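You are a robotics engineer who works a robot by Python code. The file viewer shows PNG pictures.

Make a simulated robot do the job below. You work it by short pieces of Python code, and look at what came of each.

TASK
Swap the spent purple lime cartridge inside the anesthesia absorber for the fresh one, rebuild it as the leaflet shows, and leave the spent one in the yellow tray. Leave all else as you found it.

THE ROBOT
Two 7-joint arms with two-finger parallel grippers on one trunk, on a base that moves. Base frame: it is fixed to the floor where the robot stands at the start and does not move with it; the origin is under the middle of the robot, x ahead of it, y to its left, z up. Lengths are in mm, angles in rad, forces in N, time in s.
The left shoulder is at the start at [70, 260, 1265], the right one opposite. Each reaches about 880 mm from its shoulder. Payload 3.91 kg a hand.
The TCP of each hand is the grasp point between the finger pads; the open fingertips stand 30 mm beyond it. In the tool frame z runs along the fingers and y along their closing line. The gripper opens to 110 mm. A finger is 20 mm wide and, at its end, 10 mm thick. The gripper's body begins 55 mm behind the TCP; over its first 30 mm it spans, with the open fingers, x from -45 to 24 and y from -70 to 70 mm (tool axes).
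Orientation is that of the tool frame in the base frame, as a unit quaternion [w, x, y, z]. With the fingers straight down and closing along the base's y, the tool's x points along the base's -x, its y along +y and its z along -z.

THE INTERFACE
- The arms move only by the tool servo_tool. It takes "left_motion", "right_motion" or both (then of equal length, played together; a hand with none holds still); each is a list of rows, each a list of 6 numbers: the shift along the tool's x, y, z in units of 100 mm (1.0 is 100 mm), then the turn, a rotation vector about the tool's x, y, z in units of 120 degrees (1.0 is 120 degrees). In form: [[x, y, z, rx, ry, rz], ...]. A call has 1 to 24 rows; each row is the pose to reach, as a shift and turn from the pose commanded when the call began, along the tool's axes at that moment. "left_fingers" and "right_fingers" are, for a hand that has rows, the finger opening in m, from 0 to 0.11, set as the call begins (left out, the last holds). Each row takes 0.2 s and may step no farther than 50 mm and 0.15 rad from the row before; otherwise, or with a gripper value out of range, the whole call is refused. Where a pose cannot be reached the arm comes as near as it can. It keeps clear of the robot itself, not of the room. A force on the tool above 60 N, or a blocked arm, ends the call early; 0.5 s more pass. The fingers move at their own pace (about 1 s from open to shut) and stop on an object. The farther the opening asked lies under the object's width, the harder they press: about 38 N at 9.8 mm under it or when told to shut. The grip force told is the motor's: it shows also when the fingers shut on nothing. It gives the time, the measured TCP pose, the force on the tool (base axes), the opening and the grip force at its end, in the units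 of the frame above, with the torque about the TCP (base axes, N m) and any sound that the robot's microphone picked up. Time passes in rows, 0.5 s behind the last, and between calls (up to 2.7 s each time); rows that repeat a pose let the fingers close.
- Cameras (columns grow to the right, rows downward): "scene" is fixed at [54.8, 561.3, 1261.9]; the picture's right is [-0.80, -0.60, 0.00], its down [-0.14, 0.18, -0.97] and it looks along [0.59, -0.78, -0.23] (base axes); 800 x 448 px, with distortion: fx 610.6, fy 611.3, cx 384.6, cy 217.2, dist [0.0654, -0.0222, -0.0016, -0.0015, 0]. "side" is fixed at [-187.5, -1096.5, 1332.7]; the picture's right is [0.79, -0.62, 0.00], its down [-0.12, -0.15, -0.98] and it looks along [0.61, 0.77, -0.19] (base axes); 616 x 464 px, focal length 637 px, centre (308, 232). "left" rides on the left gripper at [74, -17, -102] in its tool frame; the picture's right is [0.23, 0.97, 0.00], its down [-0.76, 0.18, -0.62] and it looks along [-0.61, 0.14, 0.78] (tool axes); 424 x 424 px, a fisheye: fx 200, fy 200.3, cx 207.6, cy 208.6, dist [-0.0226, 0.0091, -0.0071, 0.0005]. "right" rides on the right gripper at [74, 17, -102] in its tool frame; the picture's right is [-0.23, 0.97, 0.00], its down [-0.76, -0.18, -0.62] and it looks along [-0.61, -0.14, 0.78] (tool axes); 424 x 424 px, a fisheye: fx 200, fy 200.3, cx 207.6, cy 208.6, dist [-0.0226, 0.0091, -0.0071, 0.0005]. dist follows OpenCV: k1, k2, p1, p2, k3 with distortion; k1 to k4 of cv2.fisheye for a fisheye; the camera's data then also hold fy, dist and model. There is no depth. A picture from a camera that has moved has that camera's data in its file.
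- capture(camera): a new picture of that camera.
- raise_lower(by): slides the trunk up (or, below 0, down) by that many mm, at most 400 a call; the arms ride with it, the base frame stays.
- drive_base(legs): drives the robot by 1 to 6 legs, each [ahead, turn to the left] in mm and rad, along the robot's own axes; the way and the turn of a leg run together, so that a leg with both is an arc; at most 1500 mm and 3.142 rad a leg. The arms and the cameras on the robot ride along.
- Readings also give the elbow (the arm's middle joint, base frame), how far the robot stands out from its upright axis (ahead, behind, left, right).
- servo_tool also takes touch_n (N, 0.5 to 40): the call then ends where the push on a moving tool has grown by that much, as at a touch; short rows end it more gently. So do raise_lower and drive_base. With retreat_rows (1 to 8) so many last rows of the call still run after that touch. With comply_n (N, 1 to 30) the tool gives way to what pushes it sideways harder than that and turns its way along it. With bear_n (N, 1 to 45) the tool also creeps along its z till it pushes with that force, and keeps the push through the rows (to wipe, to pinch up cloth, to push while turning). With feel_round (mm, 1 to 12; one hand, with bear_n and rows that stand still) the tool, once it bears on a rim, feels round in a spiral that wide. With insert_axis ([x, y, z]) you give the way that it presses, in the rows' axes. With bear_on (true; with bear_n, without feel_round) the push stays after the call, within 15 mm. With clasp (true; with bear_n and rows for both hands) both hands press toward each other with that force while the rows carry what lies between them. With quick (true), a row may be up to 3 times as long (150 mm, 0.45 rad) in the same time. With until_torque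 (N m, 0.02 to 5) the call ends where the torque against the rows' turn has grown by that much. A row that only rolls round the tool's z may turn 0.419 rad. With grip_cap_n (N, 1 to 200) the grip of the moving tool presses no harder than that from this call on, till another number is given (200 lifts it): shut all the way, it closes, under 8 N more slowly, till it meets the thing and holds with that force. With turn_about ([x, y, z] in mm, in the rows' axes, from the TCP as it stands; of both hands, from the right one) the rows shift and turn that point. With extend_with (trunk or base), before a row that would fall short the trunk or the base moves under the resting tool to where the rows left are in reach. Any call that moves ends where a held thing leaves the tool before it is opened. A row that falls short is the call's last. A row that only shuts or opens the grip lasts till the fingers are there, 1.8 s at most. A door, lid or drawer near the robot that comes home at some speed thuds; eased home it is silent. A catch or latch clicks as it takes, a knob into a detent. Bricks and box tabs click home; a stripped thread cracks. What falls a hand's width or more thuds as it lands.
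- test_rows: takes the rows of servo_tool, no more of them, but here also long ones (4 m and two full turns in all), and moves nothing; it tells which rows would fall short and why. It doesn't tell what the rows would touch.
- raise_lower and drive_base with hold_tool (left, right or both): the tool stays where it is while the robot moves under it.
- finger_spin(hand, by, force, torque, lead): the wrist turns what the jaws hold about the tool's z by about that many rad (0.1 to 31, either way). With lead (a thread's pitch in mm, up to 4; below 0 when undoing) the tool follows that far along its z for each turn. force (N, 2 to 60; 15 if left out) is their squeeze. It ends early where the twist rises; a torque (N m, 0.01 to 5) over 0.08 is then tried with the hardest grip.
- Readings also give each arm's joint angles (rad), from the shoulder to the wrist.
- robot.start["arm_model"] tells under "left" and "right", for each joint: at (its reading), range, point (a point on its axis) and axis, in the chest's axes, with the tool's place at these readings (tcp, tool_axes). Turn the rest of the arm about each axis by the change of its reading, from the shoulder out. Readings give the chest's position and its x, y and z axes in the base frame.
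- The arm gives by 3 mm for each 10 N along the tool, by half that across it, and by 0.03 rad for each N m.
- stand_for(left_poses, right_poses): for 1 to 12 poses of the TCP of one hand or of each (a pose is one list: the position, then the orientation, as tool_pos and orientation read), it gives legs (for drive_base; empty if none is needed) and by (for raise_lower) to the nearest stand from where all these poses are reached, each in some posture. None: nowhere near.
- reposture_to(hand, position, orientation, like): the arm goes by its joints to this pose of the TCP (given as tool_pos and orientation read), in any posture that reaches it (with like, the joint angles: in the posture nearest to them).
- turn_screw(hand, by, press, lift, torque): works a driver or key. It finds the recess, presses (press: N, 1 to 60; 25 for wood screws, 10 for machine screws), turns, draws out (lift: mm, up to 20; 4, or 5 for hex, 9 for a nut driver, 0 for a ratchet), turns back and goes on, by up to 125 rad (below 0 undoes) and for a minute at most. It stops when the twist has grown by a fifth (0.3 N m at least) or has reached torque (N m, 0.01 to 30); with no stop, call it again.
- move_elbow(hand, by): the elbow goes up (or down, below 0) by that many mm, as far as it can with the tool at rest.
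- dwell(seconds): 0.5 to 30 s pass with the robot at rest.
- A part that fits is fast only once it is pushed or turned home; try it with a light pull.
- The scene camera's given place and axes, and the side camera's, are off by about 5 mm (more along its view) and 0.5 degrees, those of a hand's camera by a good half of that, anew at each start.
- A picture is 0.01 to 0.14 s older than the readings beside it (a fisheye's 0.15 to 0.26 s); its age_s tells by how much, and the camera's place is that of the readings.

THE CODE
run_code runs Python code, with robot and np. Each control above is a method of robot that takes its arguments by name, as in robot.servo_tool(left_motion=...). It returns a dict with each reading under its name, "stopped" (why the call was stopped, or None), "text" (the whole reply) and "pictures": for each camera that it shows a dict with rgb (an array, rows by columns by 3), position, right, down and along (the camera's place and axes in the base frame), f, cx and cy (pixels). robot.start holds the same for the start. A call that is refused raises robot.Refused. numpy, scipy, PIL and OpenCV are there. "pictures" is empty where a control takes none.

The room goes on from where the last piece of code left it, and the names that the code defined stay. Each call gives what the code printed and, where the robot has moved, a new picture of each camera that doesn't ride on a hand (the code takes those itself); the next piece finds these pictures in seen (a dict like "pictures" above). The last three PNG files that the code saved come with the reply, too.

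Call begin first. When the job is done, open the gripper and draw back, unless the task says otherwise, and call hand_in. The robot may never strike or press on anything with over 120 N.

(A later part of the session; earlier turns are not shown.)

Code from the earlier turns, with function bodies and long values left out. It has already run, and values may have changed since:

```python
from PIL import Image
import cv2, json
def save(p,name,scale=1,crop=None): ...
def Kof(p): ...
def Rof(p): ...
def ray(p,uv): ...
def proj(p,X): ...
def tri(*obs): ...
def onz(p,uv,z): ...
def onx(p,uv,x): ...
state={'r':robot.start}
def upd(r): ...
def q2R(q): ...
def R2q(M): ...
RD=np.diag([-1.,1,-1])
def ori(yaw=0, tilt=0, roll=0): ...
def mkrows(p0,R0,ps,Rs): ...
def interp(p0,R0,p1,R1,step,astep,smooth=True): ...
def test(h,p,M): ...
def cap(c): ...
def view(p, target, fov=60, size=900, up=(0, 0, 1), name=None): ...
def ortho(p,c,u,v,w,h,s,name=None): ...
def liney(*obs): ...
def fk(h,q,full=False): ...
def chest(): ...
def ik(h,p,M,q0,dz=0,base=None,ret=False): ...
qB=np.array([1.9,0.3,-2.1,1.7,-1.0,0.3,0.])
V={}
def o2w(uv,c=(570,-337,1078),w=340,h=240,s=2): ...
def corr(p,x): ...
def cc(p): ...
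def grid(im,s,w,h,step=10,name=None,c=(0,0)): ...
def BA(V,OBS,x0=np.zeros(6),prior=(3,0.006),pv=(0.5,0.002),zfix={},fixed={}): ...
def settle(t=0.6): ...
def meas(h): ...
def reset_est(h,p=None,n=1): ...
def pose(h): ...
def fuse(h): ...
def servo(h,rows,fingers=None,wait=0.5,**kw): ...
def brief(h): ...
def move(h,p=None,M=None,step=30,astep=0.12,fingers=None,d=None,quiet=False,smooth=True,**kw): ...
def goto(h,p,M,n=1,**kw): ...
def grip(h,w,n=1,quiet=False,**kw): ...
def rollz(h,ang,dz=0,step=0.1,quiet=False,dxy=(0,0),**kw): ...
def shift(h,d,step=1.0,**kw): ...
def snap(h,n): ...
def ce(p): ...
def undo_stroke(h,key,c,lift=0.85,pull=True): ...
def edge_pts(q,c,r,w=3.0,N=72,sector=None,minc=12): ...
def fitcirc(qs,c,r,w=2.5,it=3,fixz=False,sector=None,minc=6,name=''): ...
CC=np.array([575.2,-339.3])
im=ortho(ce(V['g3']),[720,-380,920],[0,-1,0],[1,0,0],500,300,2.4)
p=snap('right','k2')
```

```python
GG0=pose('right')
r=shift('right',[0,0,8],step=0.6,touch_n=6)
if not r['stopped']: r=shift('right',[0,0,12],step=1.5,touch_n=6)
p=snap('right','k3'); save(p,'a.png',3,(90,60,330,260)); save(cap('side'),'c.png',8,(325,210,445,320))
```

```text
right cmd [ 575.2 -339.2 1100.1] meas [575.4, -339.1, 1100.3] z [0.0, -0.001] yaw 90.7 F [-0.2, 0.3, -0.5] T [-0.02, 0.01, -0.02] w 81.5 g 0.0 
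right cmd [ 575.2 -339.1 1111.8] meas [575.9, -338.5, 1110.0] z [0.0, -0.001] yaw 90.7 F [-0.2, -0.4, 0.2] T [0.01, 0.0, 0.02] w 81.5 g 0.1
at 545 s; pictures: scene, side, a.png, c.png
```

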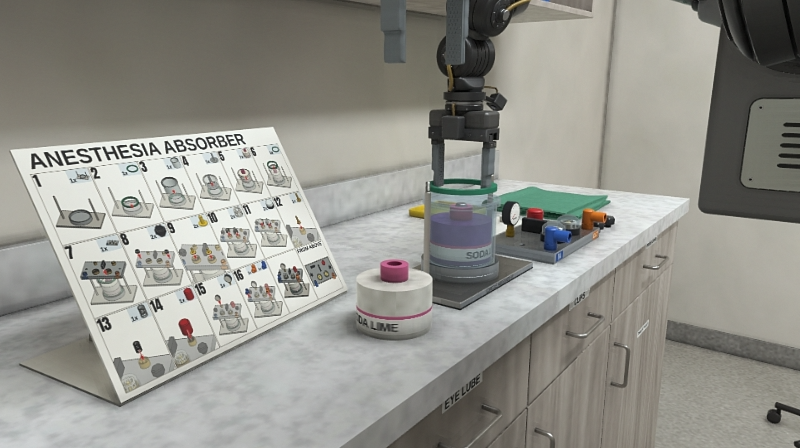

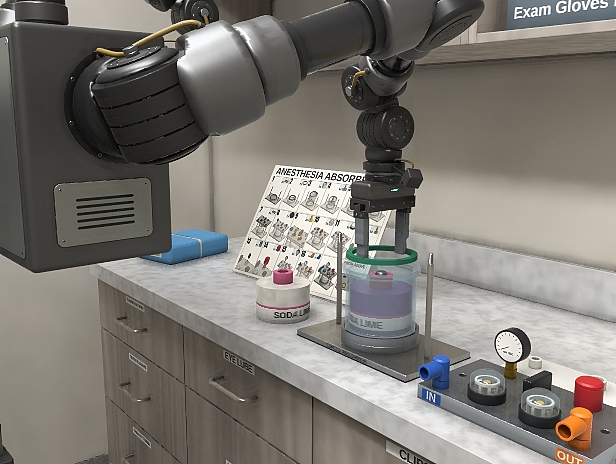

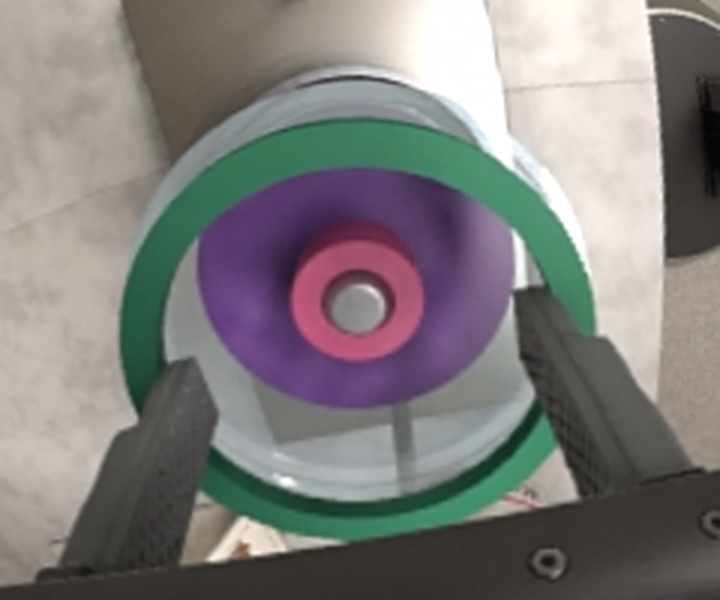

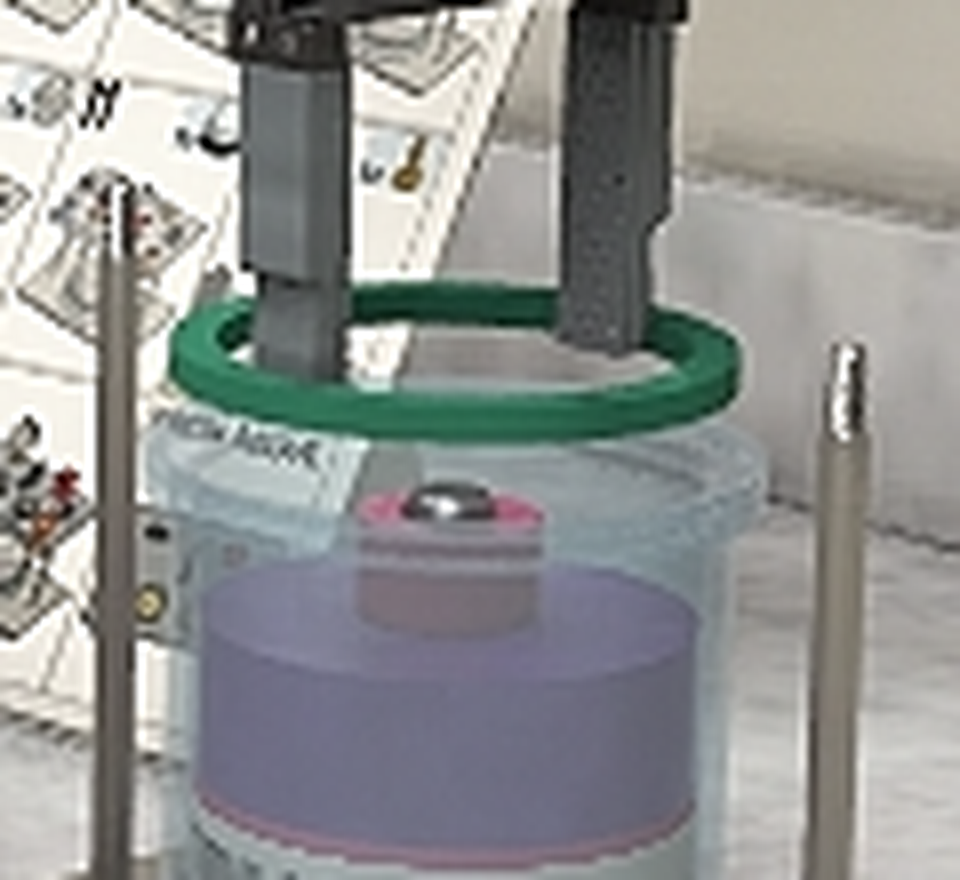

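```python
GR=pose('right')[1]
goto('right',[640,-355,1110],GR,n=0,step=12,touch_n=8)
goto('right',[732,-400,1105],GR,n=0,step=12,touch_n=8)
goto('right',[732,-400,1030],GR,n=0,step=12,touch_n=8)
goto('right',[732,-400,962],GR,n=0,step=12,touch_n=8)
r=shift('right',[0,0,-16],step=0.7,touch_n=2.5)
p=snap('right','k4'); save(p,'a.png',2); print(state['right_joint angles'])
```

```text
right cmd [ 640.2 -354.9 1109.9] meas [641.3, -354.1, 1108.9] z [0.0, -0.001] yaw 90.7 F [0.1, -0.3, -0.6] T [0.01, -0.03, 0.01] w 81.5 g 0.1 
right cmd [ 732.  -399.7 1105. ] meas [731.8, -398.8, 1104.8] z [0.0, -0.001] yaw 90.7 F [-0.3, -0.2, -0.9] T [-0.01, -0.01, -0.04] w 81.5 g 0.0 
right cmd [ 732.2 -400.2 1030. ] meas [733.0, -400.9, 1030.0] z [0.0, -0.001] yaw 90.7 F [0.8, 0.9, -0.1] T [0.01, -0.03, 0.02] w 81.5 g 0.1 
right cmd [ 731.8 -400.1  962. ] meas [730.8, -400.8, 962.0] z [0.0, -0.001] yaw 90.7 F [0.0, -0.2, 0.5] T [0.02, 0.0, -0.02] w 81.5 g 0.0 
right cmd [ 731.9 -400.1  949.8] meas [732.5, -400.0, 949.8] z [-0.0, -0.001] yaw 90.7 F [0.2, 0.7, 1.1] T [0.02, 0.01, -0.05] w 81.5 g 0.0 STOP stopped in row 20 (right hand): the force on the tool changed by as much as was 
[1.494, 0.033, -2.398, 0.511, -1.005, 0.646, 0.745]
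at 567 s; pictures: scene, side, a.png
```

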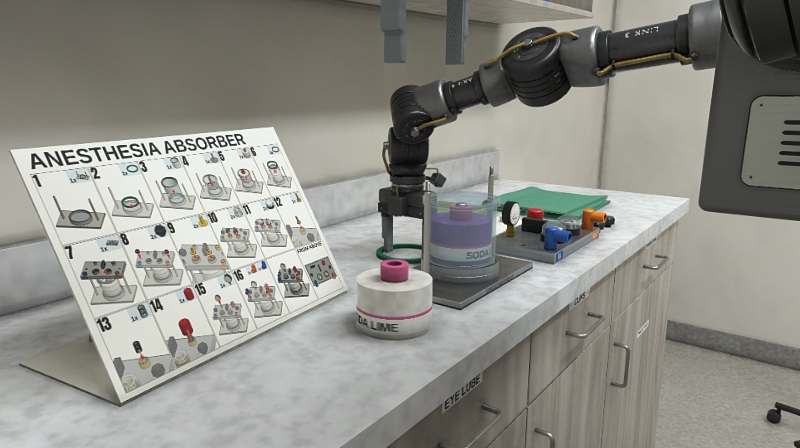

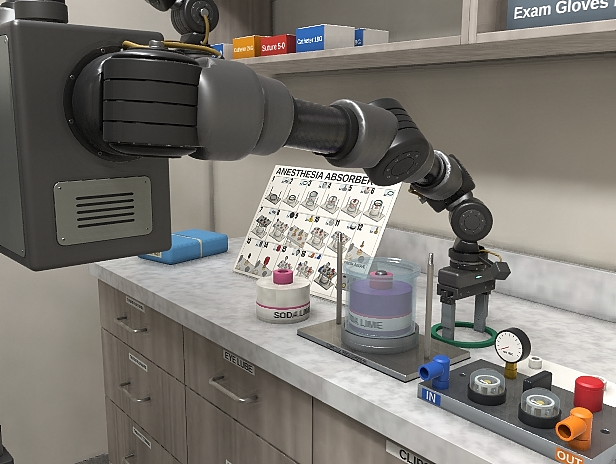

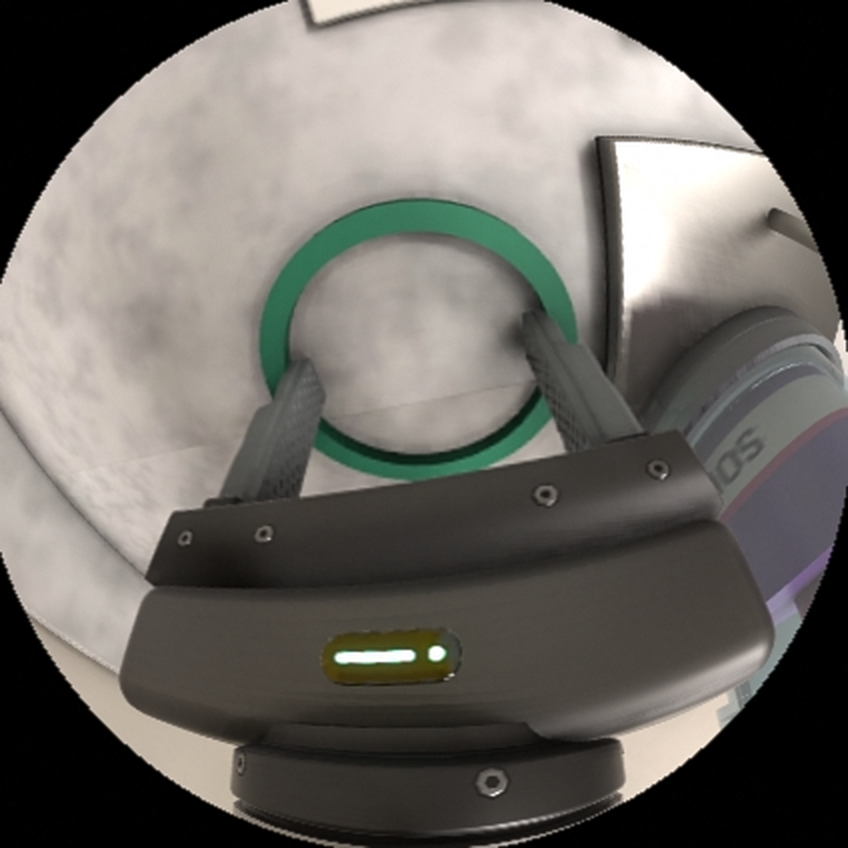

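```python
shift('right',[0,0,0.6],step=0.6)
GP=pose('right')
grip('right',0.066,n=5)
shift('right',[0,0,25],step=3)
p=snap('right','k5')
goto('right',[730,-400,1115],GR,n=0,step=20)
goto('right',[620,-350,1125],GR,n=0,step=20,fingers=0.056)
goto('right',[575,-266,1160],ori(90.7),n=0)
p=snap('right','k6'); a=grid(ortho(ce(p),[*CC,1065],[0,-1,0],[1,0,0],150,150,6),6,150,150,name='a.png')
goto('right',[CC[0],CC[1],1130],ori(90.7))
goto('right',[CC[0],CC[1],1092],ori(90.7),step=8,touch_n=5)
r=move('right',[CC[0],CC[1],1064],ori(90.7),step=1.5,touch_n=3)
p=snap('right','k7'); save(p,'b.png',3,(90,60,330,260)); save(cap('side'),'c.png',8,(325,230,445,370))
```

```text
right cmd [ 731.9 -399.9  950.6] meas [732.3, -398.1, 950.9] z [-0.0, -0.001] yaw 90.7 F [0.2, 1.4, -0.5] T [-0.02, -0.02, 0.0] w 81.5 g 0.0 
right cmd [ 731.9 -399.9  950.6] meas [732.7, -398.2, 950.5] z [-0.0, -0.001] yaw 90.7 F [0.0, 1.4, 0.1] T [0.0, -0.03, 0.02] w 66.2 g 0.1 
right cmd [ 731.8 -399.7  975.5] meas [731.1, -398.6, 975.3] z [-0.0, -0.002] yaw 90.7 F [-0.8, 0.6, -0.1] T [0.0, -0.01, -0.03] w 66.2 g 0.1 
right cmd [ 730.2 -400.3 1115.2] meas [730.7, -401.1, 1115.6] z [0.0, -0.001] yaw 90.7 F [0.1, -0.4, 0.5] T [0.02, 0.04, -0.03] w 66.2 g 0.0 
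right cmd [ 620.  -350.2 1124.8] meas [619.9, -350.8, 1124.1] z [-0.0, -0.0] yaw 90.7 F [0.4, 0.4, 0.4] T [-0.01, 0.0, 0.05] w 56.4 g 0.0 
right cmd [ 575.  -265.8 1160.1] meas [574.9, -265.2, 1160.3] z [-0.0, 0.001] yaw 90.7 F [-0.6, 0.0, -0.1] T [-0.01, 0.0, 0.0] w 56.4 g 0.0 
right cmd [ 575.3 -339.4 1130. ] meas [575.6, -339.7, 1130.1] z [-0.0, 0.001] yaw 90.7 F [-0.8, 0.9, 0.1] T [-0.01, 0.0, 0.0] w 56.4 g 0.0 
right cmd [ 575.2 -339.2 1091.9] meas [575.2, -338.6, 1091.6] z [-0.0, 0.001] yaw 90.7 F [0.2, 0.8, -0.7] T [0.02, 0.0, 0.0] w 56.4 g 0.0 
right cmd [ 575.3 -339.2 1063.9] meas [575.9, -338.8, 1063.3] z [-0.0, 0.001] yaw 90.7 F [-0.3, 0.1, 0.0] T [0.02, -0.01, -0.01] w 56.4 g 0.1
at 593 s; pictures: scene, side, a.png, b.png, c.png
```

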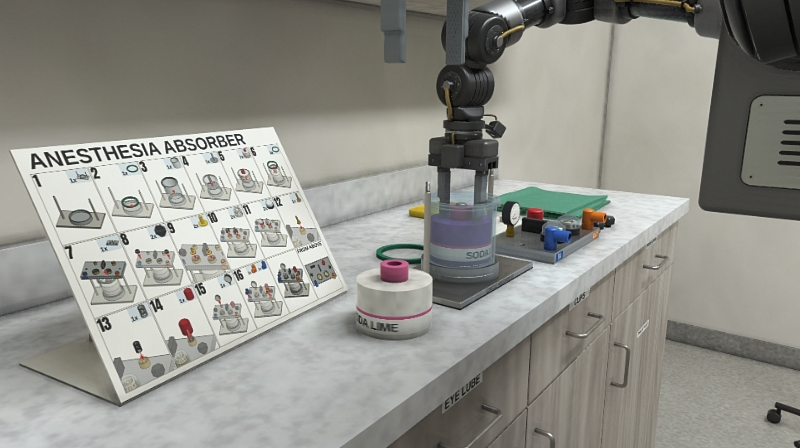

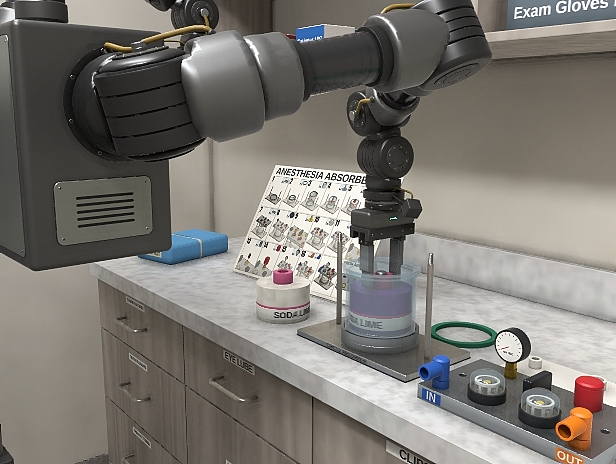

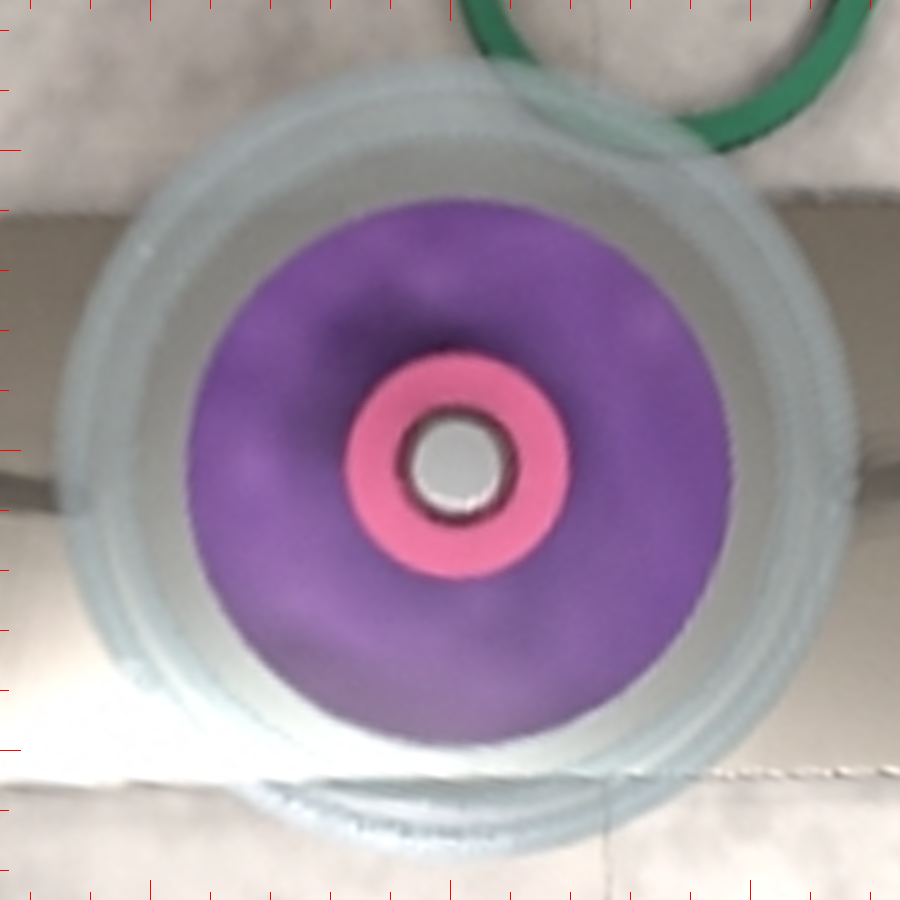

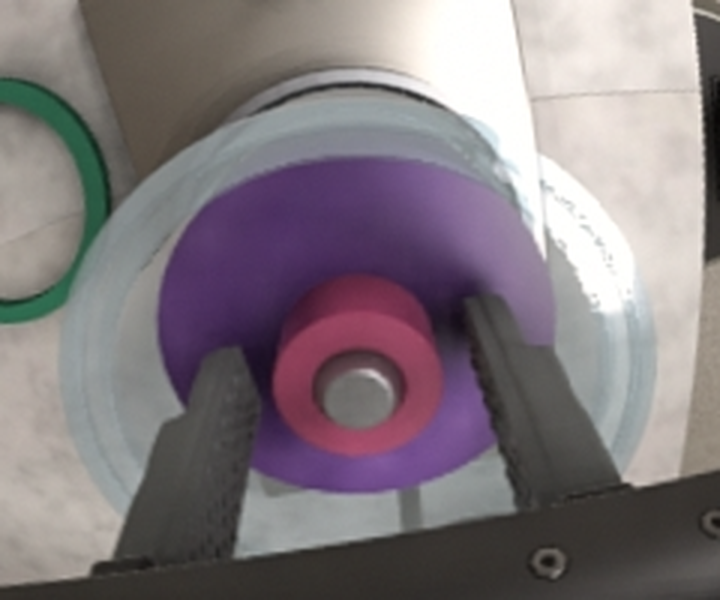

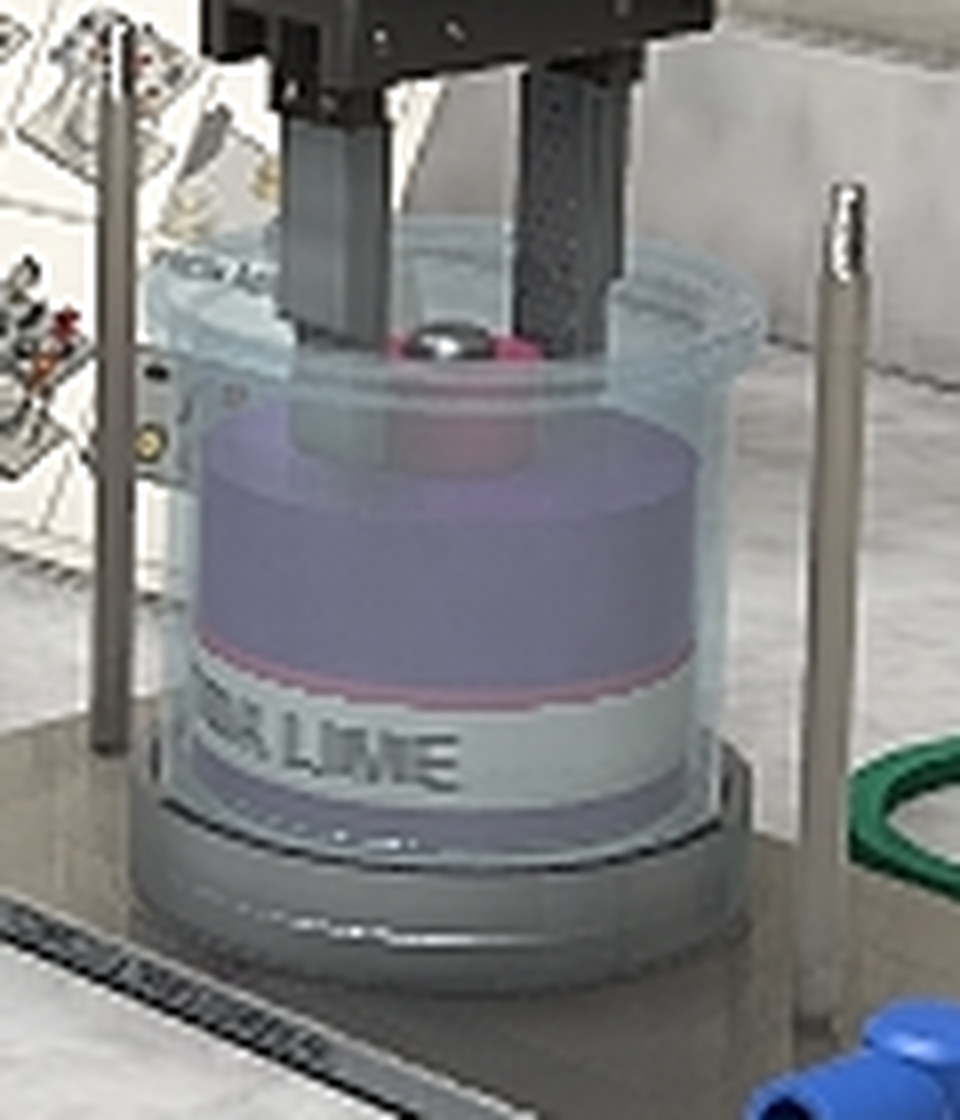

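```python
grip('right',0.0,n=7,grip_cap_n=30)
CG0=pose('right'); s_before=cap('side')
r=shift('right',[0,0,6],step=0.6,touch_n=12)
if not r['stopped']: r=shift('right',[0,0,24],step=1.5,touch_n=6)
p=snap('right','k8'); save(p,'b.png',3,(90,60,330,260)); save(cap('side'),'c.png',8,(325,230,445,370))
```

```text
right cmd [ 575.3 -339.2 1063.9] meas [575.9, -338.7, 1063.8] z [-0.0, 0.001] yaw 90.7 F [-0.6, -0.6, -0.1] T [-0.01, 0.0, -0.01] w 38.3 g 30.2 
right cmd [ 575.4 -339.3 1069.9] meas [575.9, -339.3, 1067.9] z [0.0, 0.0] yaw 90.7 F [0.2, 0.3, -6.1] T [0.02, -0.02, 0.02] w 38.3 g 30.4 
right cmd [ 575.5 -339.4 1094.1] meas [576.1, -340.2, 1094.2] z [0.001, -0.0] yaw 90.7 F [-0.1, 0.3, -5.4] T [0.0, 0.02, 0.0] w 38.3 g 30.9
at 603 s; pictures: scene, side, b.png, c.png
```

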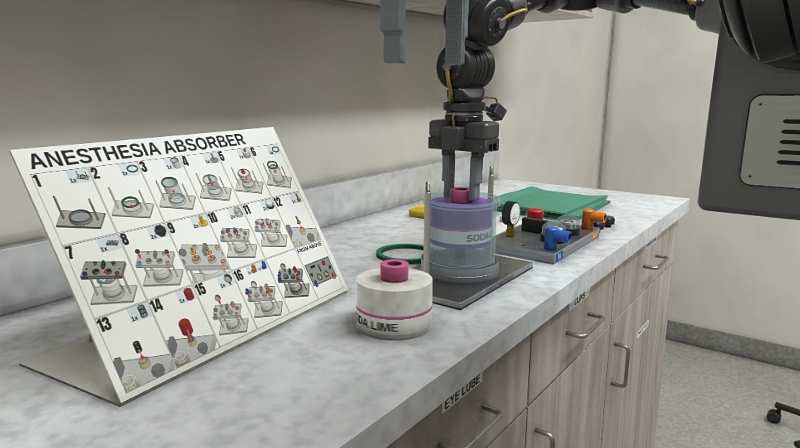

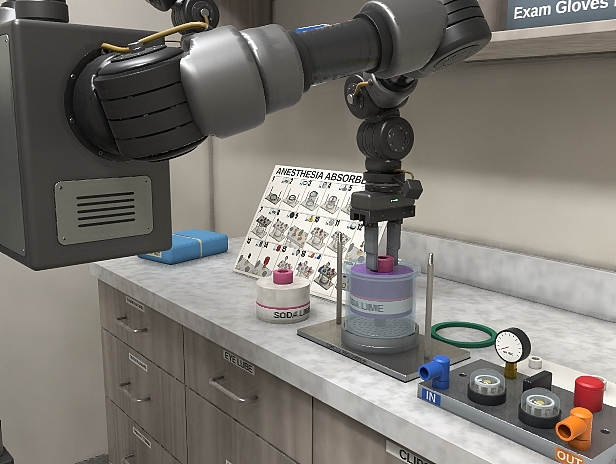

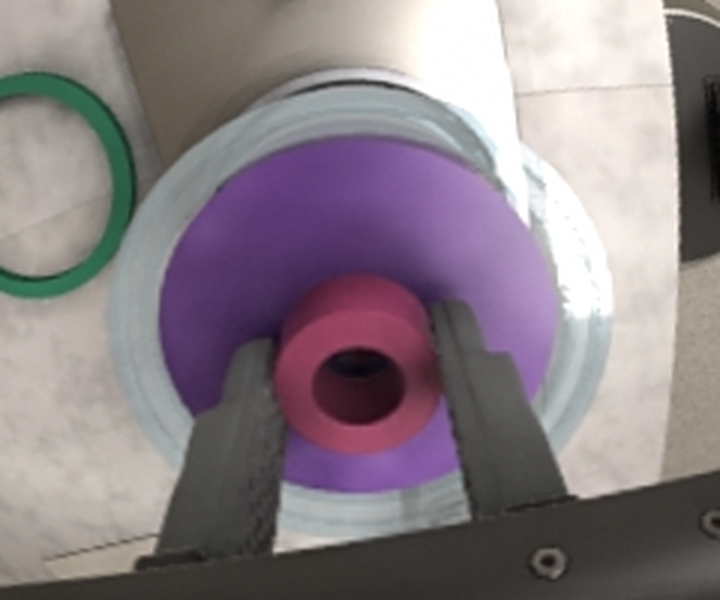

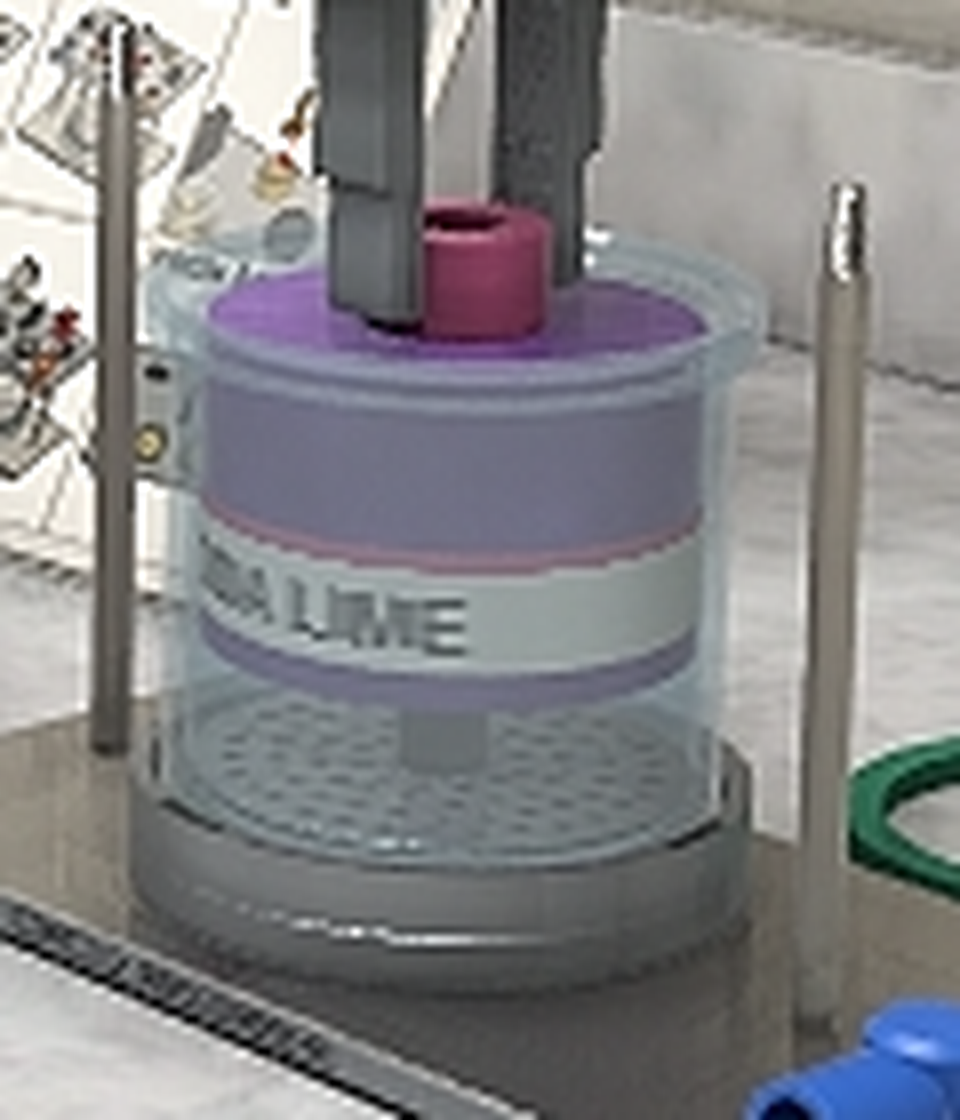

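```python
r=shift('right',[0,0,45],step=2,touch_n=6); assert not r['stopped']
r=shift('right',[0,0,48],step=2,touch_n=6); assert not r['stopped']
CR=pose('right')[1]
goto('right',[575,-339,1228],CR,n=0,step=12)
save(cap('side'),'a.png',5,(280,170,490,380))
goto('right',[575,-560,1228],CR,n=0,step=20)
goto('right',[590,-560,1140],CR,n=0,step=15)
goto('right',[700,-545,1120],CR,n=0,step=15)
goto('right',[732,-440,1090],CR,n=0,step=15)
goto('right',[726,-266,1060],CR,n=0,step=15)
goto('right',[726,-266,1036],CR,n=0,step=6,touch_n=3)
r=shift('right',[0,0,-20],step=0.9,touch_n=3)
p=snap('right','k9'); save(p,'b.png',2)
```

```text
right cmd [ 575.3 -339.2 1139.4] meas [574.3, -338.4, 1139.4] z [0.002, -0.0] yaw 90.7 F [-1.0, -0.8, -6.4] T [-0.02, 0.01, 0.04] w 38.3 g 30.4 
right cmd [ 575.3 -339.3 1187.7] meas [575.5, -339.6, 1187.8] z [0.002, -0.001] yaw 90.7 F [0.0, 0.2, -6.1] T [-0.01, 0.04, 0.0] w 38.3 g 30.4 
right cmd [ 574.9 -339.  1228.2] meas [574.0, -339.1, 1227.7] z [0.003, -0.001] yaw 90.8 F [-0.2, 0.4, -6.4] T [0.02, -0.02, 0.0] w 38.3 g 30.2 
right cmd [ 575.6 -560.1 1228.2] meas [577.4, -560.4, 1227.4] z [0.003, -0.001] yaw 90.8 F [-0.2, -0.1, -5.1] T [-0.02, 0.0, 0.04] w 38.3 g 30.2 
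right cmd [ 589.7 -559.8 1139.9] meas [588.8, -559.2, 1137.9] z [0.003, -0.001] yaw 90.8 F [0.9, 0.0, -5.5] T [-0.03, -0.02, -0.01] w 38.3 g 30.5 
right cmd [ 699.5 -545.  1120.3] meas [698.0, -545.1, 1119.3] z [0.003, -0.001] yaw 90.8 F [0.5, -0.6, -6.0] T [0.02, 0.03, 0.02] w 38.3 g 30.0 
right cmd [ 731.8 -440.2 1089.7] meas [731.3, -441.0, 1087.0] z [0.002, -0.001] yaw 90.8 F [-0.2, -0.4, -5.6] T [0.01, -0.01, 0.0] w 38.3 g 30.2 
right cmd [ 726.  -266.  1060.2] meas [726.2, -265.8, 1059.3] z [0.002, -0.0] yaw 90.7 F [0.7, 0.4, -5.2] T [-0.01, 0.0, 0.02] w 38.3 g 30.6 
right cmd [ 726.2 -265.7 1036.2] meas [727.1, -264.3, 1035.6] z [0.002, -0.0] yaw 90.7 F [-0.7, -0.1, -5.3] T [-0.02, 0.0, -0.01] w 38.3 g 30.5 
right cmd [ 726.4 -265.7 1026. ] meas [726.9, -265.8, 1025.2] z [0.002, 0.0] yaw 90.7 F [-0.3, 0.4, -4.1] T [0.01, 0.02, -0.01] w 38.3 g 30.8 STOP stopped in row 13 (right hand): the force on the tool changed by as much as was
at 640 s; pictures: scene, side, a.png, b.png
```

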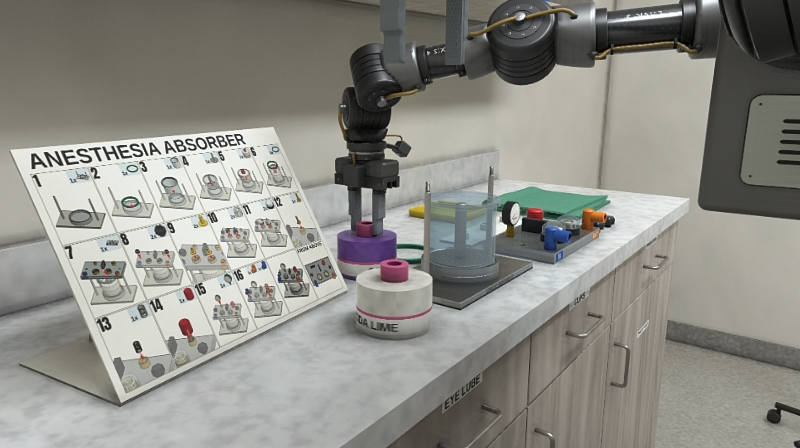

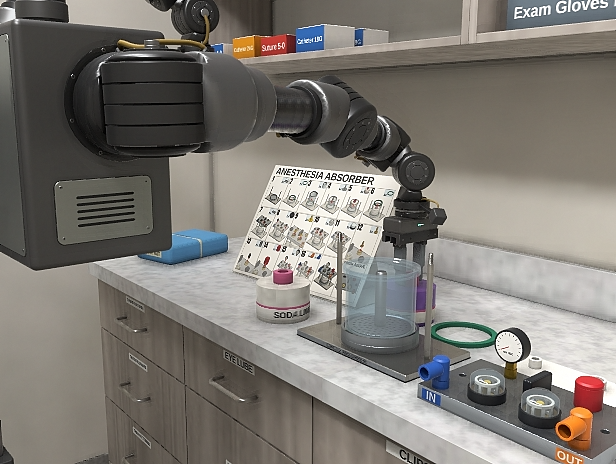

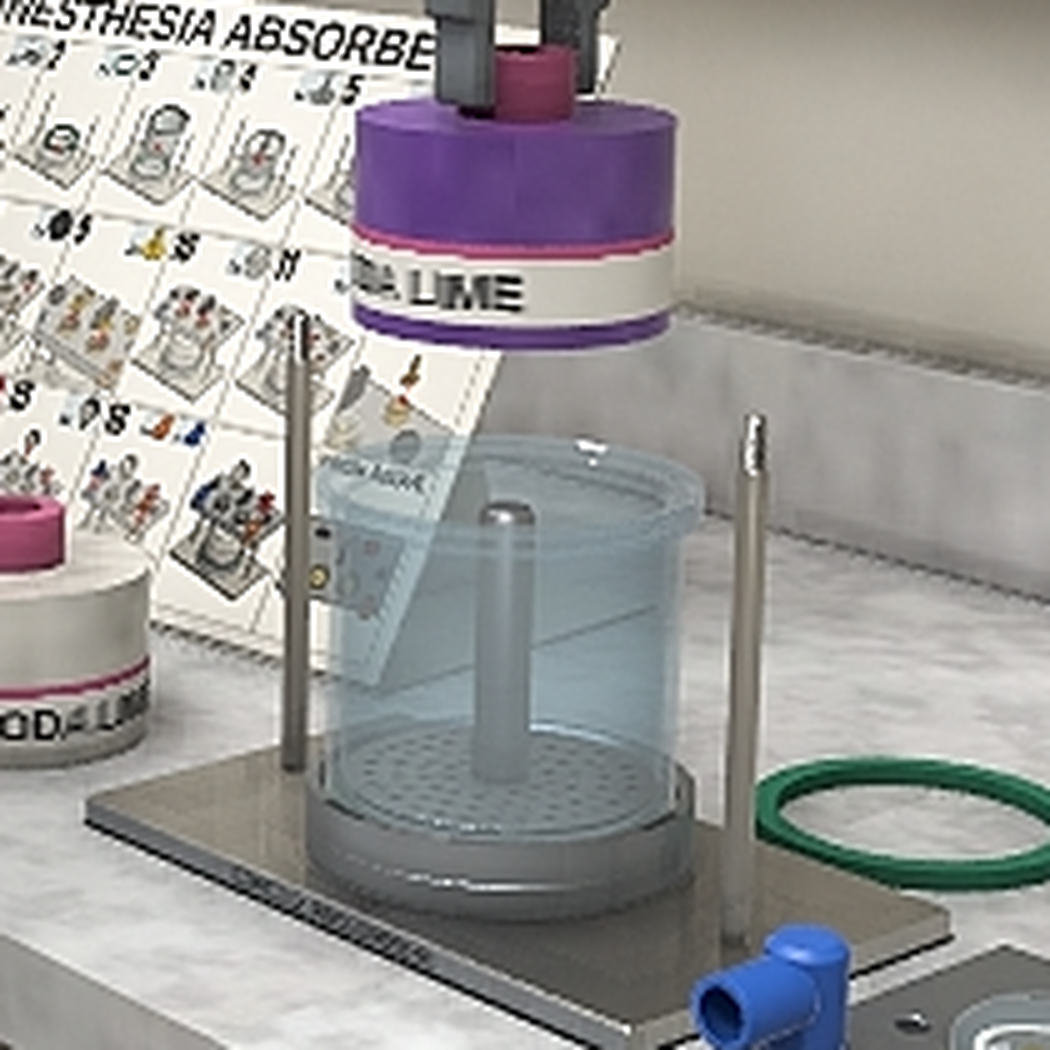

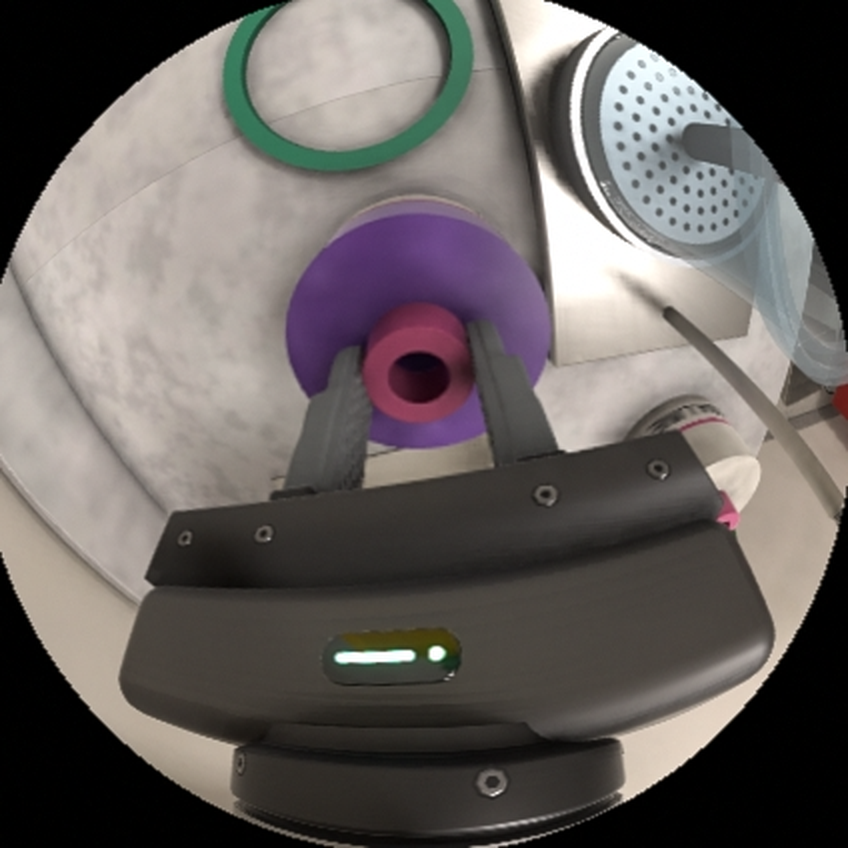

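```python
shift('right',[0,0,-1.2],step=0.6)
SP=pose('right')
grip('right',0.056,n=5)
shift('right',[0,0,45],step=4)
move('left',[400,30,1280],ori(-45)); move('left',[380,200,1230],ori(-45))
goto('right',[715,-266,1120],ori(90.7),n=0)
goto('right',[640,-210,1150],ori(90.7),n=0)
goto('right',[560,-110,1150],ori(90.7),n=0)
FC=np.array([541.2,-96.5])
goto('right',[FC[0],FC[1],1085],ori(90.7))
p=snap('right','f1')
goto('right',[FC[0],FC[1],1060],ori(90.7))
p=snap('right','f2'); save(p,'b.png',3,(90,60,330,260))
far=lambda a,q,x: True
for n in ('f1','f2','g6'):
    fitcirc([ce(V[n])],[*FC,1011],20,w=2,fixz=True,name=n+' neck top')
    fitcirc([ce(V[n])],[*FC,1011],10.5,w=2,fixz=True,name=n+' bore')
    fitcirc([ce(V[n])],[*FC,991],52.5,w=2,fixz=True,name=n+' body top',minc=3)
for n in ('k1','k7'):
    fitcirc([ce(V[n])],[*CC,1050],20,w=2,fixz=True,name=n+' neck top')
    fitcirc([ce(V[n])],[*CC,1050],10.5,w=2,fixz=True,name=n+' bore')
    fitcirc([ce(V[n])],[*CC,1030],52.5,w=2,fixz=True,name=n+' body top',minc=3)
```

```text
right cmd [ 726.4 -265.7 1025.3] meas [726.7, -265.8, 1025.1] z [0.002, 0.001] yaw 90.7 F [0.4, 0.4, -2.9] T [-0.07, -0.09, 0.01] w 38.3 g 30.3 
right cmd [ 726.4 -265.7 1025.3] meas [725.1, -266.0, 1025.0] z [0.002, 0.001] yaw 90.7 F [0.0, -0.2, -0.8] T [0.02, -0.01, 0.02] w 55.3 g 0.1 
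right cmd [ 726.4 -265.7 1069.4] meas [726.8, -265.7, 1067.2] z [0.002, 0.001] yaw 90.7 F [0.0, 0.1, -0.7] T [-0.01, 0.01, -0.03] w 55.3 g 0.0 
left cmd [ 418.     8.7 1308.6] meas [418.0, 8.7, 1308.6] z [0.0, -0.006] yaw 1.3 F [0.1, -0.5, 1.2] T [0.01, 0.0, 0.02] w 109.8 g 0.1 
   >> left hand out of reach, approached as far as the arm can: row 2 (row 2: joint 3, 7 at its end (1 is at the shoulder); short by 4.0 mm and 0.105 rad)
left cmd [ 417.9    8.7 1308.6] meas [417.9, 8.7, 1308.6] z [0.0, -0.006] yaw 1.3 F [-0.1, 0.2, -0.1] T [0.02, 0.01, 0.04] w 109.8 g 0.1 
   >> left hand out of reach, approached as far as the arm can: row 1 (row 1: joint 3, 7 at its end (1 is at the shoulder); short by 9.0 mm and 0.035 rad)
right cmd [ 715.  -266.  1119.3] meas [715.0, -265.7, 1117.0] z [0.0, 0.0] yaw 90.7 F [0.0, 0.3, -0.3] T [0.0, 0.03, 0.0] w 55.3 g 0.1 
right cmd [ 639.7 -209.8 1150.1] meas [637.5, -208.7, 1150.3] z [0.0, 0.0] yaw 90.7 F [-0.7, 0.6, -1.1] T [0.01, -0.01, -0.02] w 55.3 g 0.0 
right cmd [ 560.1 -109.9 1150.2] meas [560.6, -109.6, 1150.9] z [0.0, 0.0] yaw 90.7 F [-0.2, 0.0, -0.2] T [0.0, -0.01, -0.04] w 55.3 g 0.0 
right cmd [ 541.1  -96.6 1085.1] meas [540.9, -97.2, 1085.4] z [0.0, 0.0] yaw 90.7 F [-0.4, 0.7, 0.2] T [-0.01, -0.03, 0.01] w 55.3 g 0.0 
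right cmd [ 541.2  -96.3 1060.1] meas [541.1, -95.4, 1060.9] z [0.0, 0.0] yaw 90.7 F [0.6, 0.2, -0.3] T [0.01, 0.05, 0.03] w 55.3 g 0.1 
f1 neck top circle [ 540.98  -97.56 1011.     19.86] n 68 med res 0.2
f1 bore circle [ 541.15  -97.53 1011.     10.9 ] n 72 med res 0.02
f1 body top circle [541.05 -98.33 991.    53.54] n 61 med res 0.1
f2 neck top circle [ 540.72  -97.98 1011.     19.86] n 70 med res 0.19
f2 bore circle [ 540.74  -97.97 1011.     10.96] n 72 med res 0.02
f2 body top circle [540.75 -98.84 991.    53.43] n 58 med res 0.18
g6 neck top circle [ 539.88  -98.14 1011.     20.31] n 68 med res 0.19
g6 bore circle [ 539.47  -98.21 1011.     11.01] n 72 med res 0.01
g6 body top circle [539.09 -98.75 991.    54.01] n 63 med res 0.2
k1 neck top circle [ 575.49 -340.09 1050.     19.99] n 72 med res 0.01
k1 bore circle [ 575.61 -340.69 1050.     10.7 ] n 67 med res 0.22
k1 body top circle [ 575.61 -340.64 1030.     53.15] n 42 med res 0.18
k7 neck top circle [ 574.76 -339.5  1050.     20.15] n 72 med res 0.02
k7 bore circle [ 574.61 -339.39 1050.     11.22] n 66 med res 0.03
k7 body top circle [ 574.71 -340.73 1030.     53.57] n 53 med res 0.21
at 659 s; pictures: scene, side, b.png
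```

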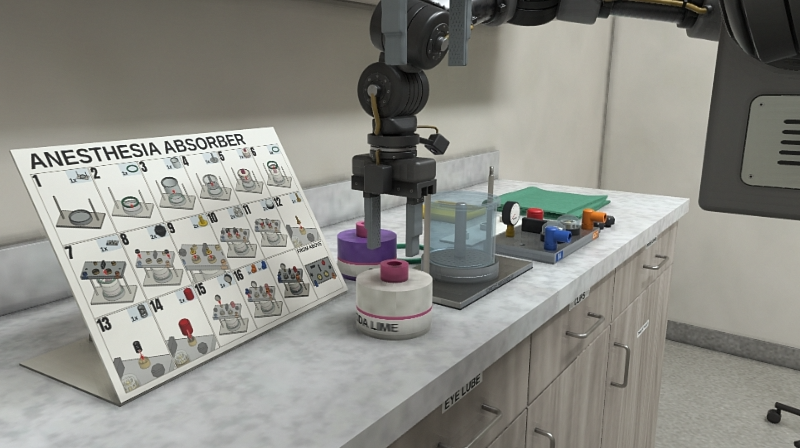

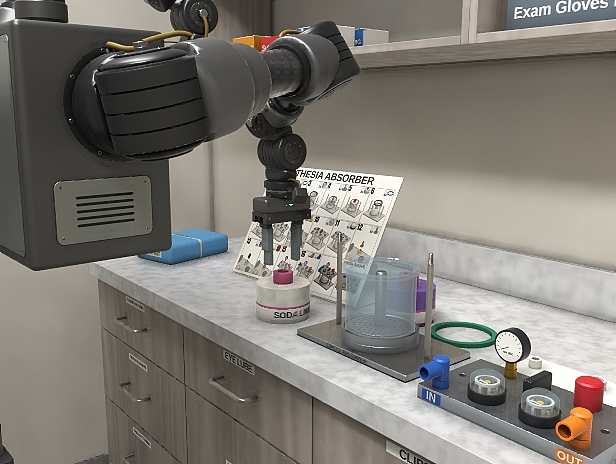

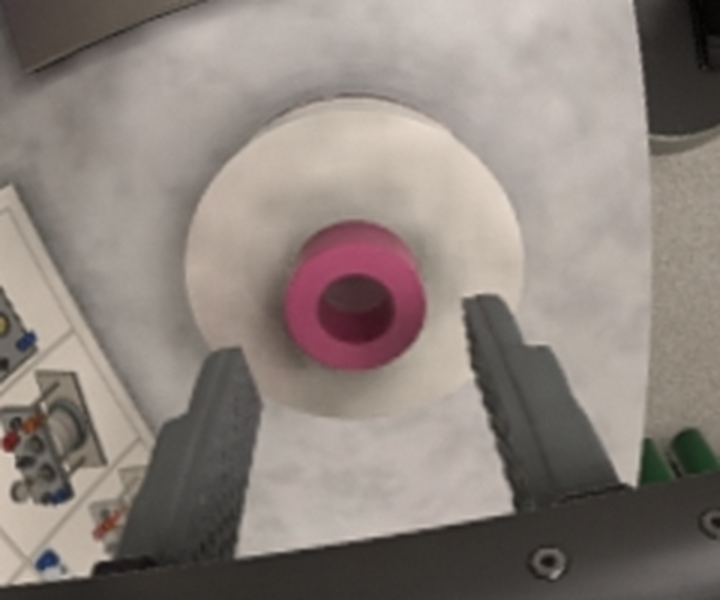

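```python
move('left',[418,9,1290],ori(45)); move('left',[400,190,1230],ori(45))
goto('right',[540.9,-97.3,1045],ori(90.7))
r=move('right',[540.9,-97.3,1025],ori(90.7),step=1.5,touch_n=3)
p=snap('right','f3')
grip('right',0.0,n=7,grip_cap_n=30)
r=shift('right',[0,0,20],step=1.5)
p=snap('right','f4'); save(p,'b.png',3,(90,60,330,260))
def intool(p):
    q=dict(p); a,B=p['tool']; D=RD@B.T
    q['position']=D@(np.array(p['position'])-a)
    for k in('right','down','along'): q[k]=D@np.array(p[k])
    return cc(q)
for n in ('k7','k8','k9','f3','f4'):
    fitcirc([intool(V[n])],[0,0,-14],11,w=2,fixz=True,name=n+' bore')
    fitcirc([intool(V[n])],[0,0,-34],53,w=2,fixz=True,name=n+'     body top',minc=3)
```

```text
left cmd [ 417.8   10.6 1289.6] meas [417.7, 12.1, 1289.3] z [0.001, -0.002] yaw 44.8 F [0.1, 0.7, 0.8] T [-0.02, 0.03, 0.0] w 109.8 g 0.1 
left cmd [ 400.1  190.2 1229.7] meas [400.4, 190.6, 1229.1] z [0.0, 0.001] yaw 44.9 F [-0.2, -0.1, 0.0] T [-0.01, 0.01, 0.02] w 109.8 g 0.0 
right cmd [ 540.6  -97.2 1045.1] meas [538.6, -96.7, 1046.0] z [0.0, 0.0] yaw 90.7 F [0.6, 0.3, 0.1] T [-0.01, -0.01, 0.04] w 55.3 g 0.0 
right cmd [ 541.   -97.4 1025. ] meas [541.7, -98.5, 1024.7] z [0.0, 0.0] yaw 90.7 F [-0.2, 0.1, -0.2] T [0.01, -0.03, 0.0] w 55.3 g 0.1 
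right cmd [ 541.   -97.4 1025. ] meas [542.2, -98.2, 1024.3] z [0.0, 0.0] yaw 90.7 F [-1.9, 0.0, 0.6] T [-0.04, 0.27, 0.08] w 39.0 g 29.7 
right cmd [ 541.   -97.5 1045.2] meas [541.1, -97.5, 1044.8] z [-0.0, 0.001] yaw 90.7 F [1.0, 0.0, -6.7] T [0.0, 0.01, 0.0] w 39.0 g 29.6 
k7 bore circle [ -0.08   0.65 -14.    11.25] n 66 med res 0.01
k7     body top circle [ -1.49   0.57 -34.    53.58] n 55 med res 0.22
k8 bore circle [  0.27   1.42 -14.    10.8 ] n 72 med res 0.01
k8     body top circle [ -1.41   2.51 -34.    53.46] n 58 med res 0.35
k9 bore circle [  0.79   1.19 -14.    10.94] n 72 med res 0.01
k9     body top circle [ -0.45   1.64 -34.    53.56] n 57 med res 0.04
f3 bore circle [  0.88   1.22 -14.    11.05] n 72 med res 0.01
f3     body top circle [ -0.49   1.43 -34.    53.65] n 61 med res 0.14
f4 bore circle [ -0.08   0.18 -14.    11.  ] n 72 med res 0.01
f4     body top circle [ -1.34   0.28 -34.    53.52] n 61 med res 0.2
at 677 s; pictures: scene, side, b.png
```

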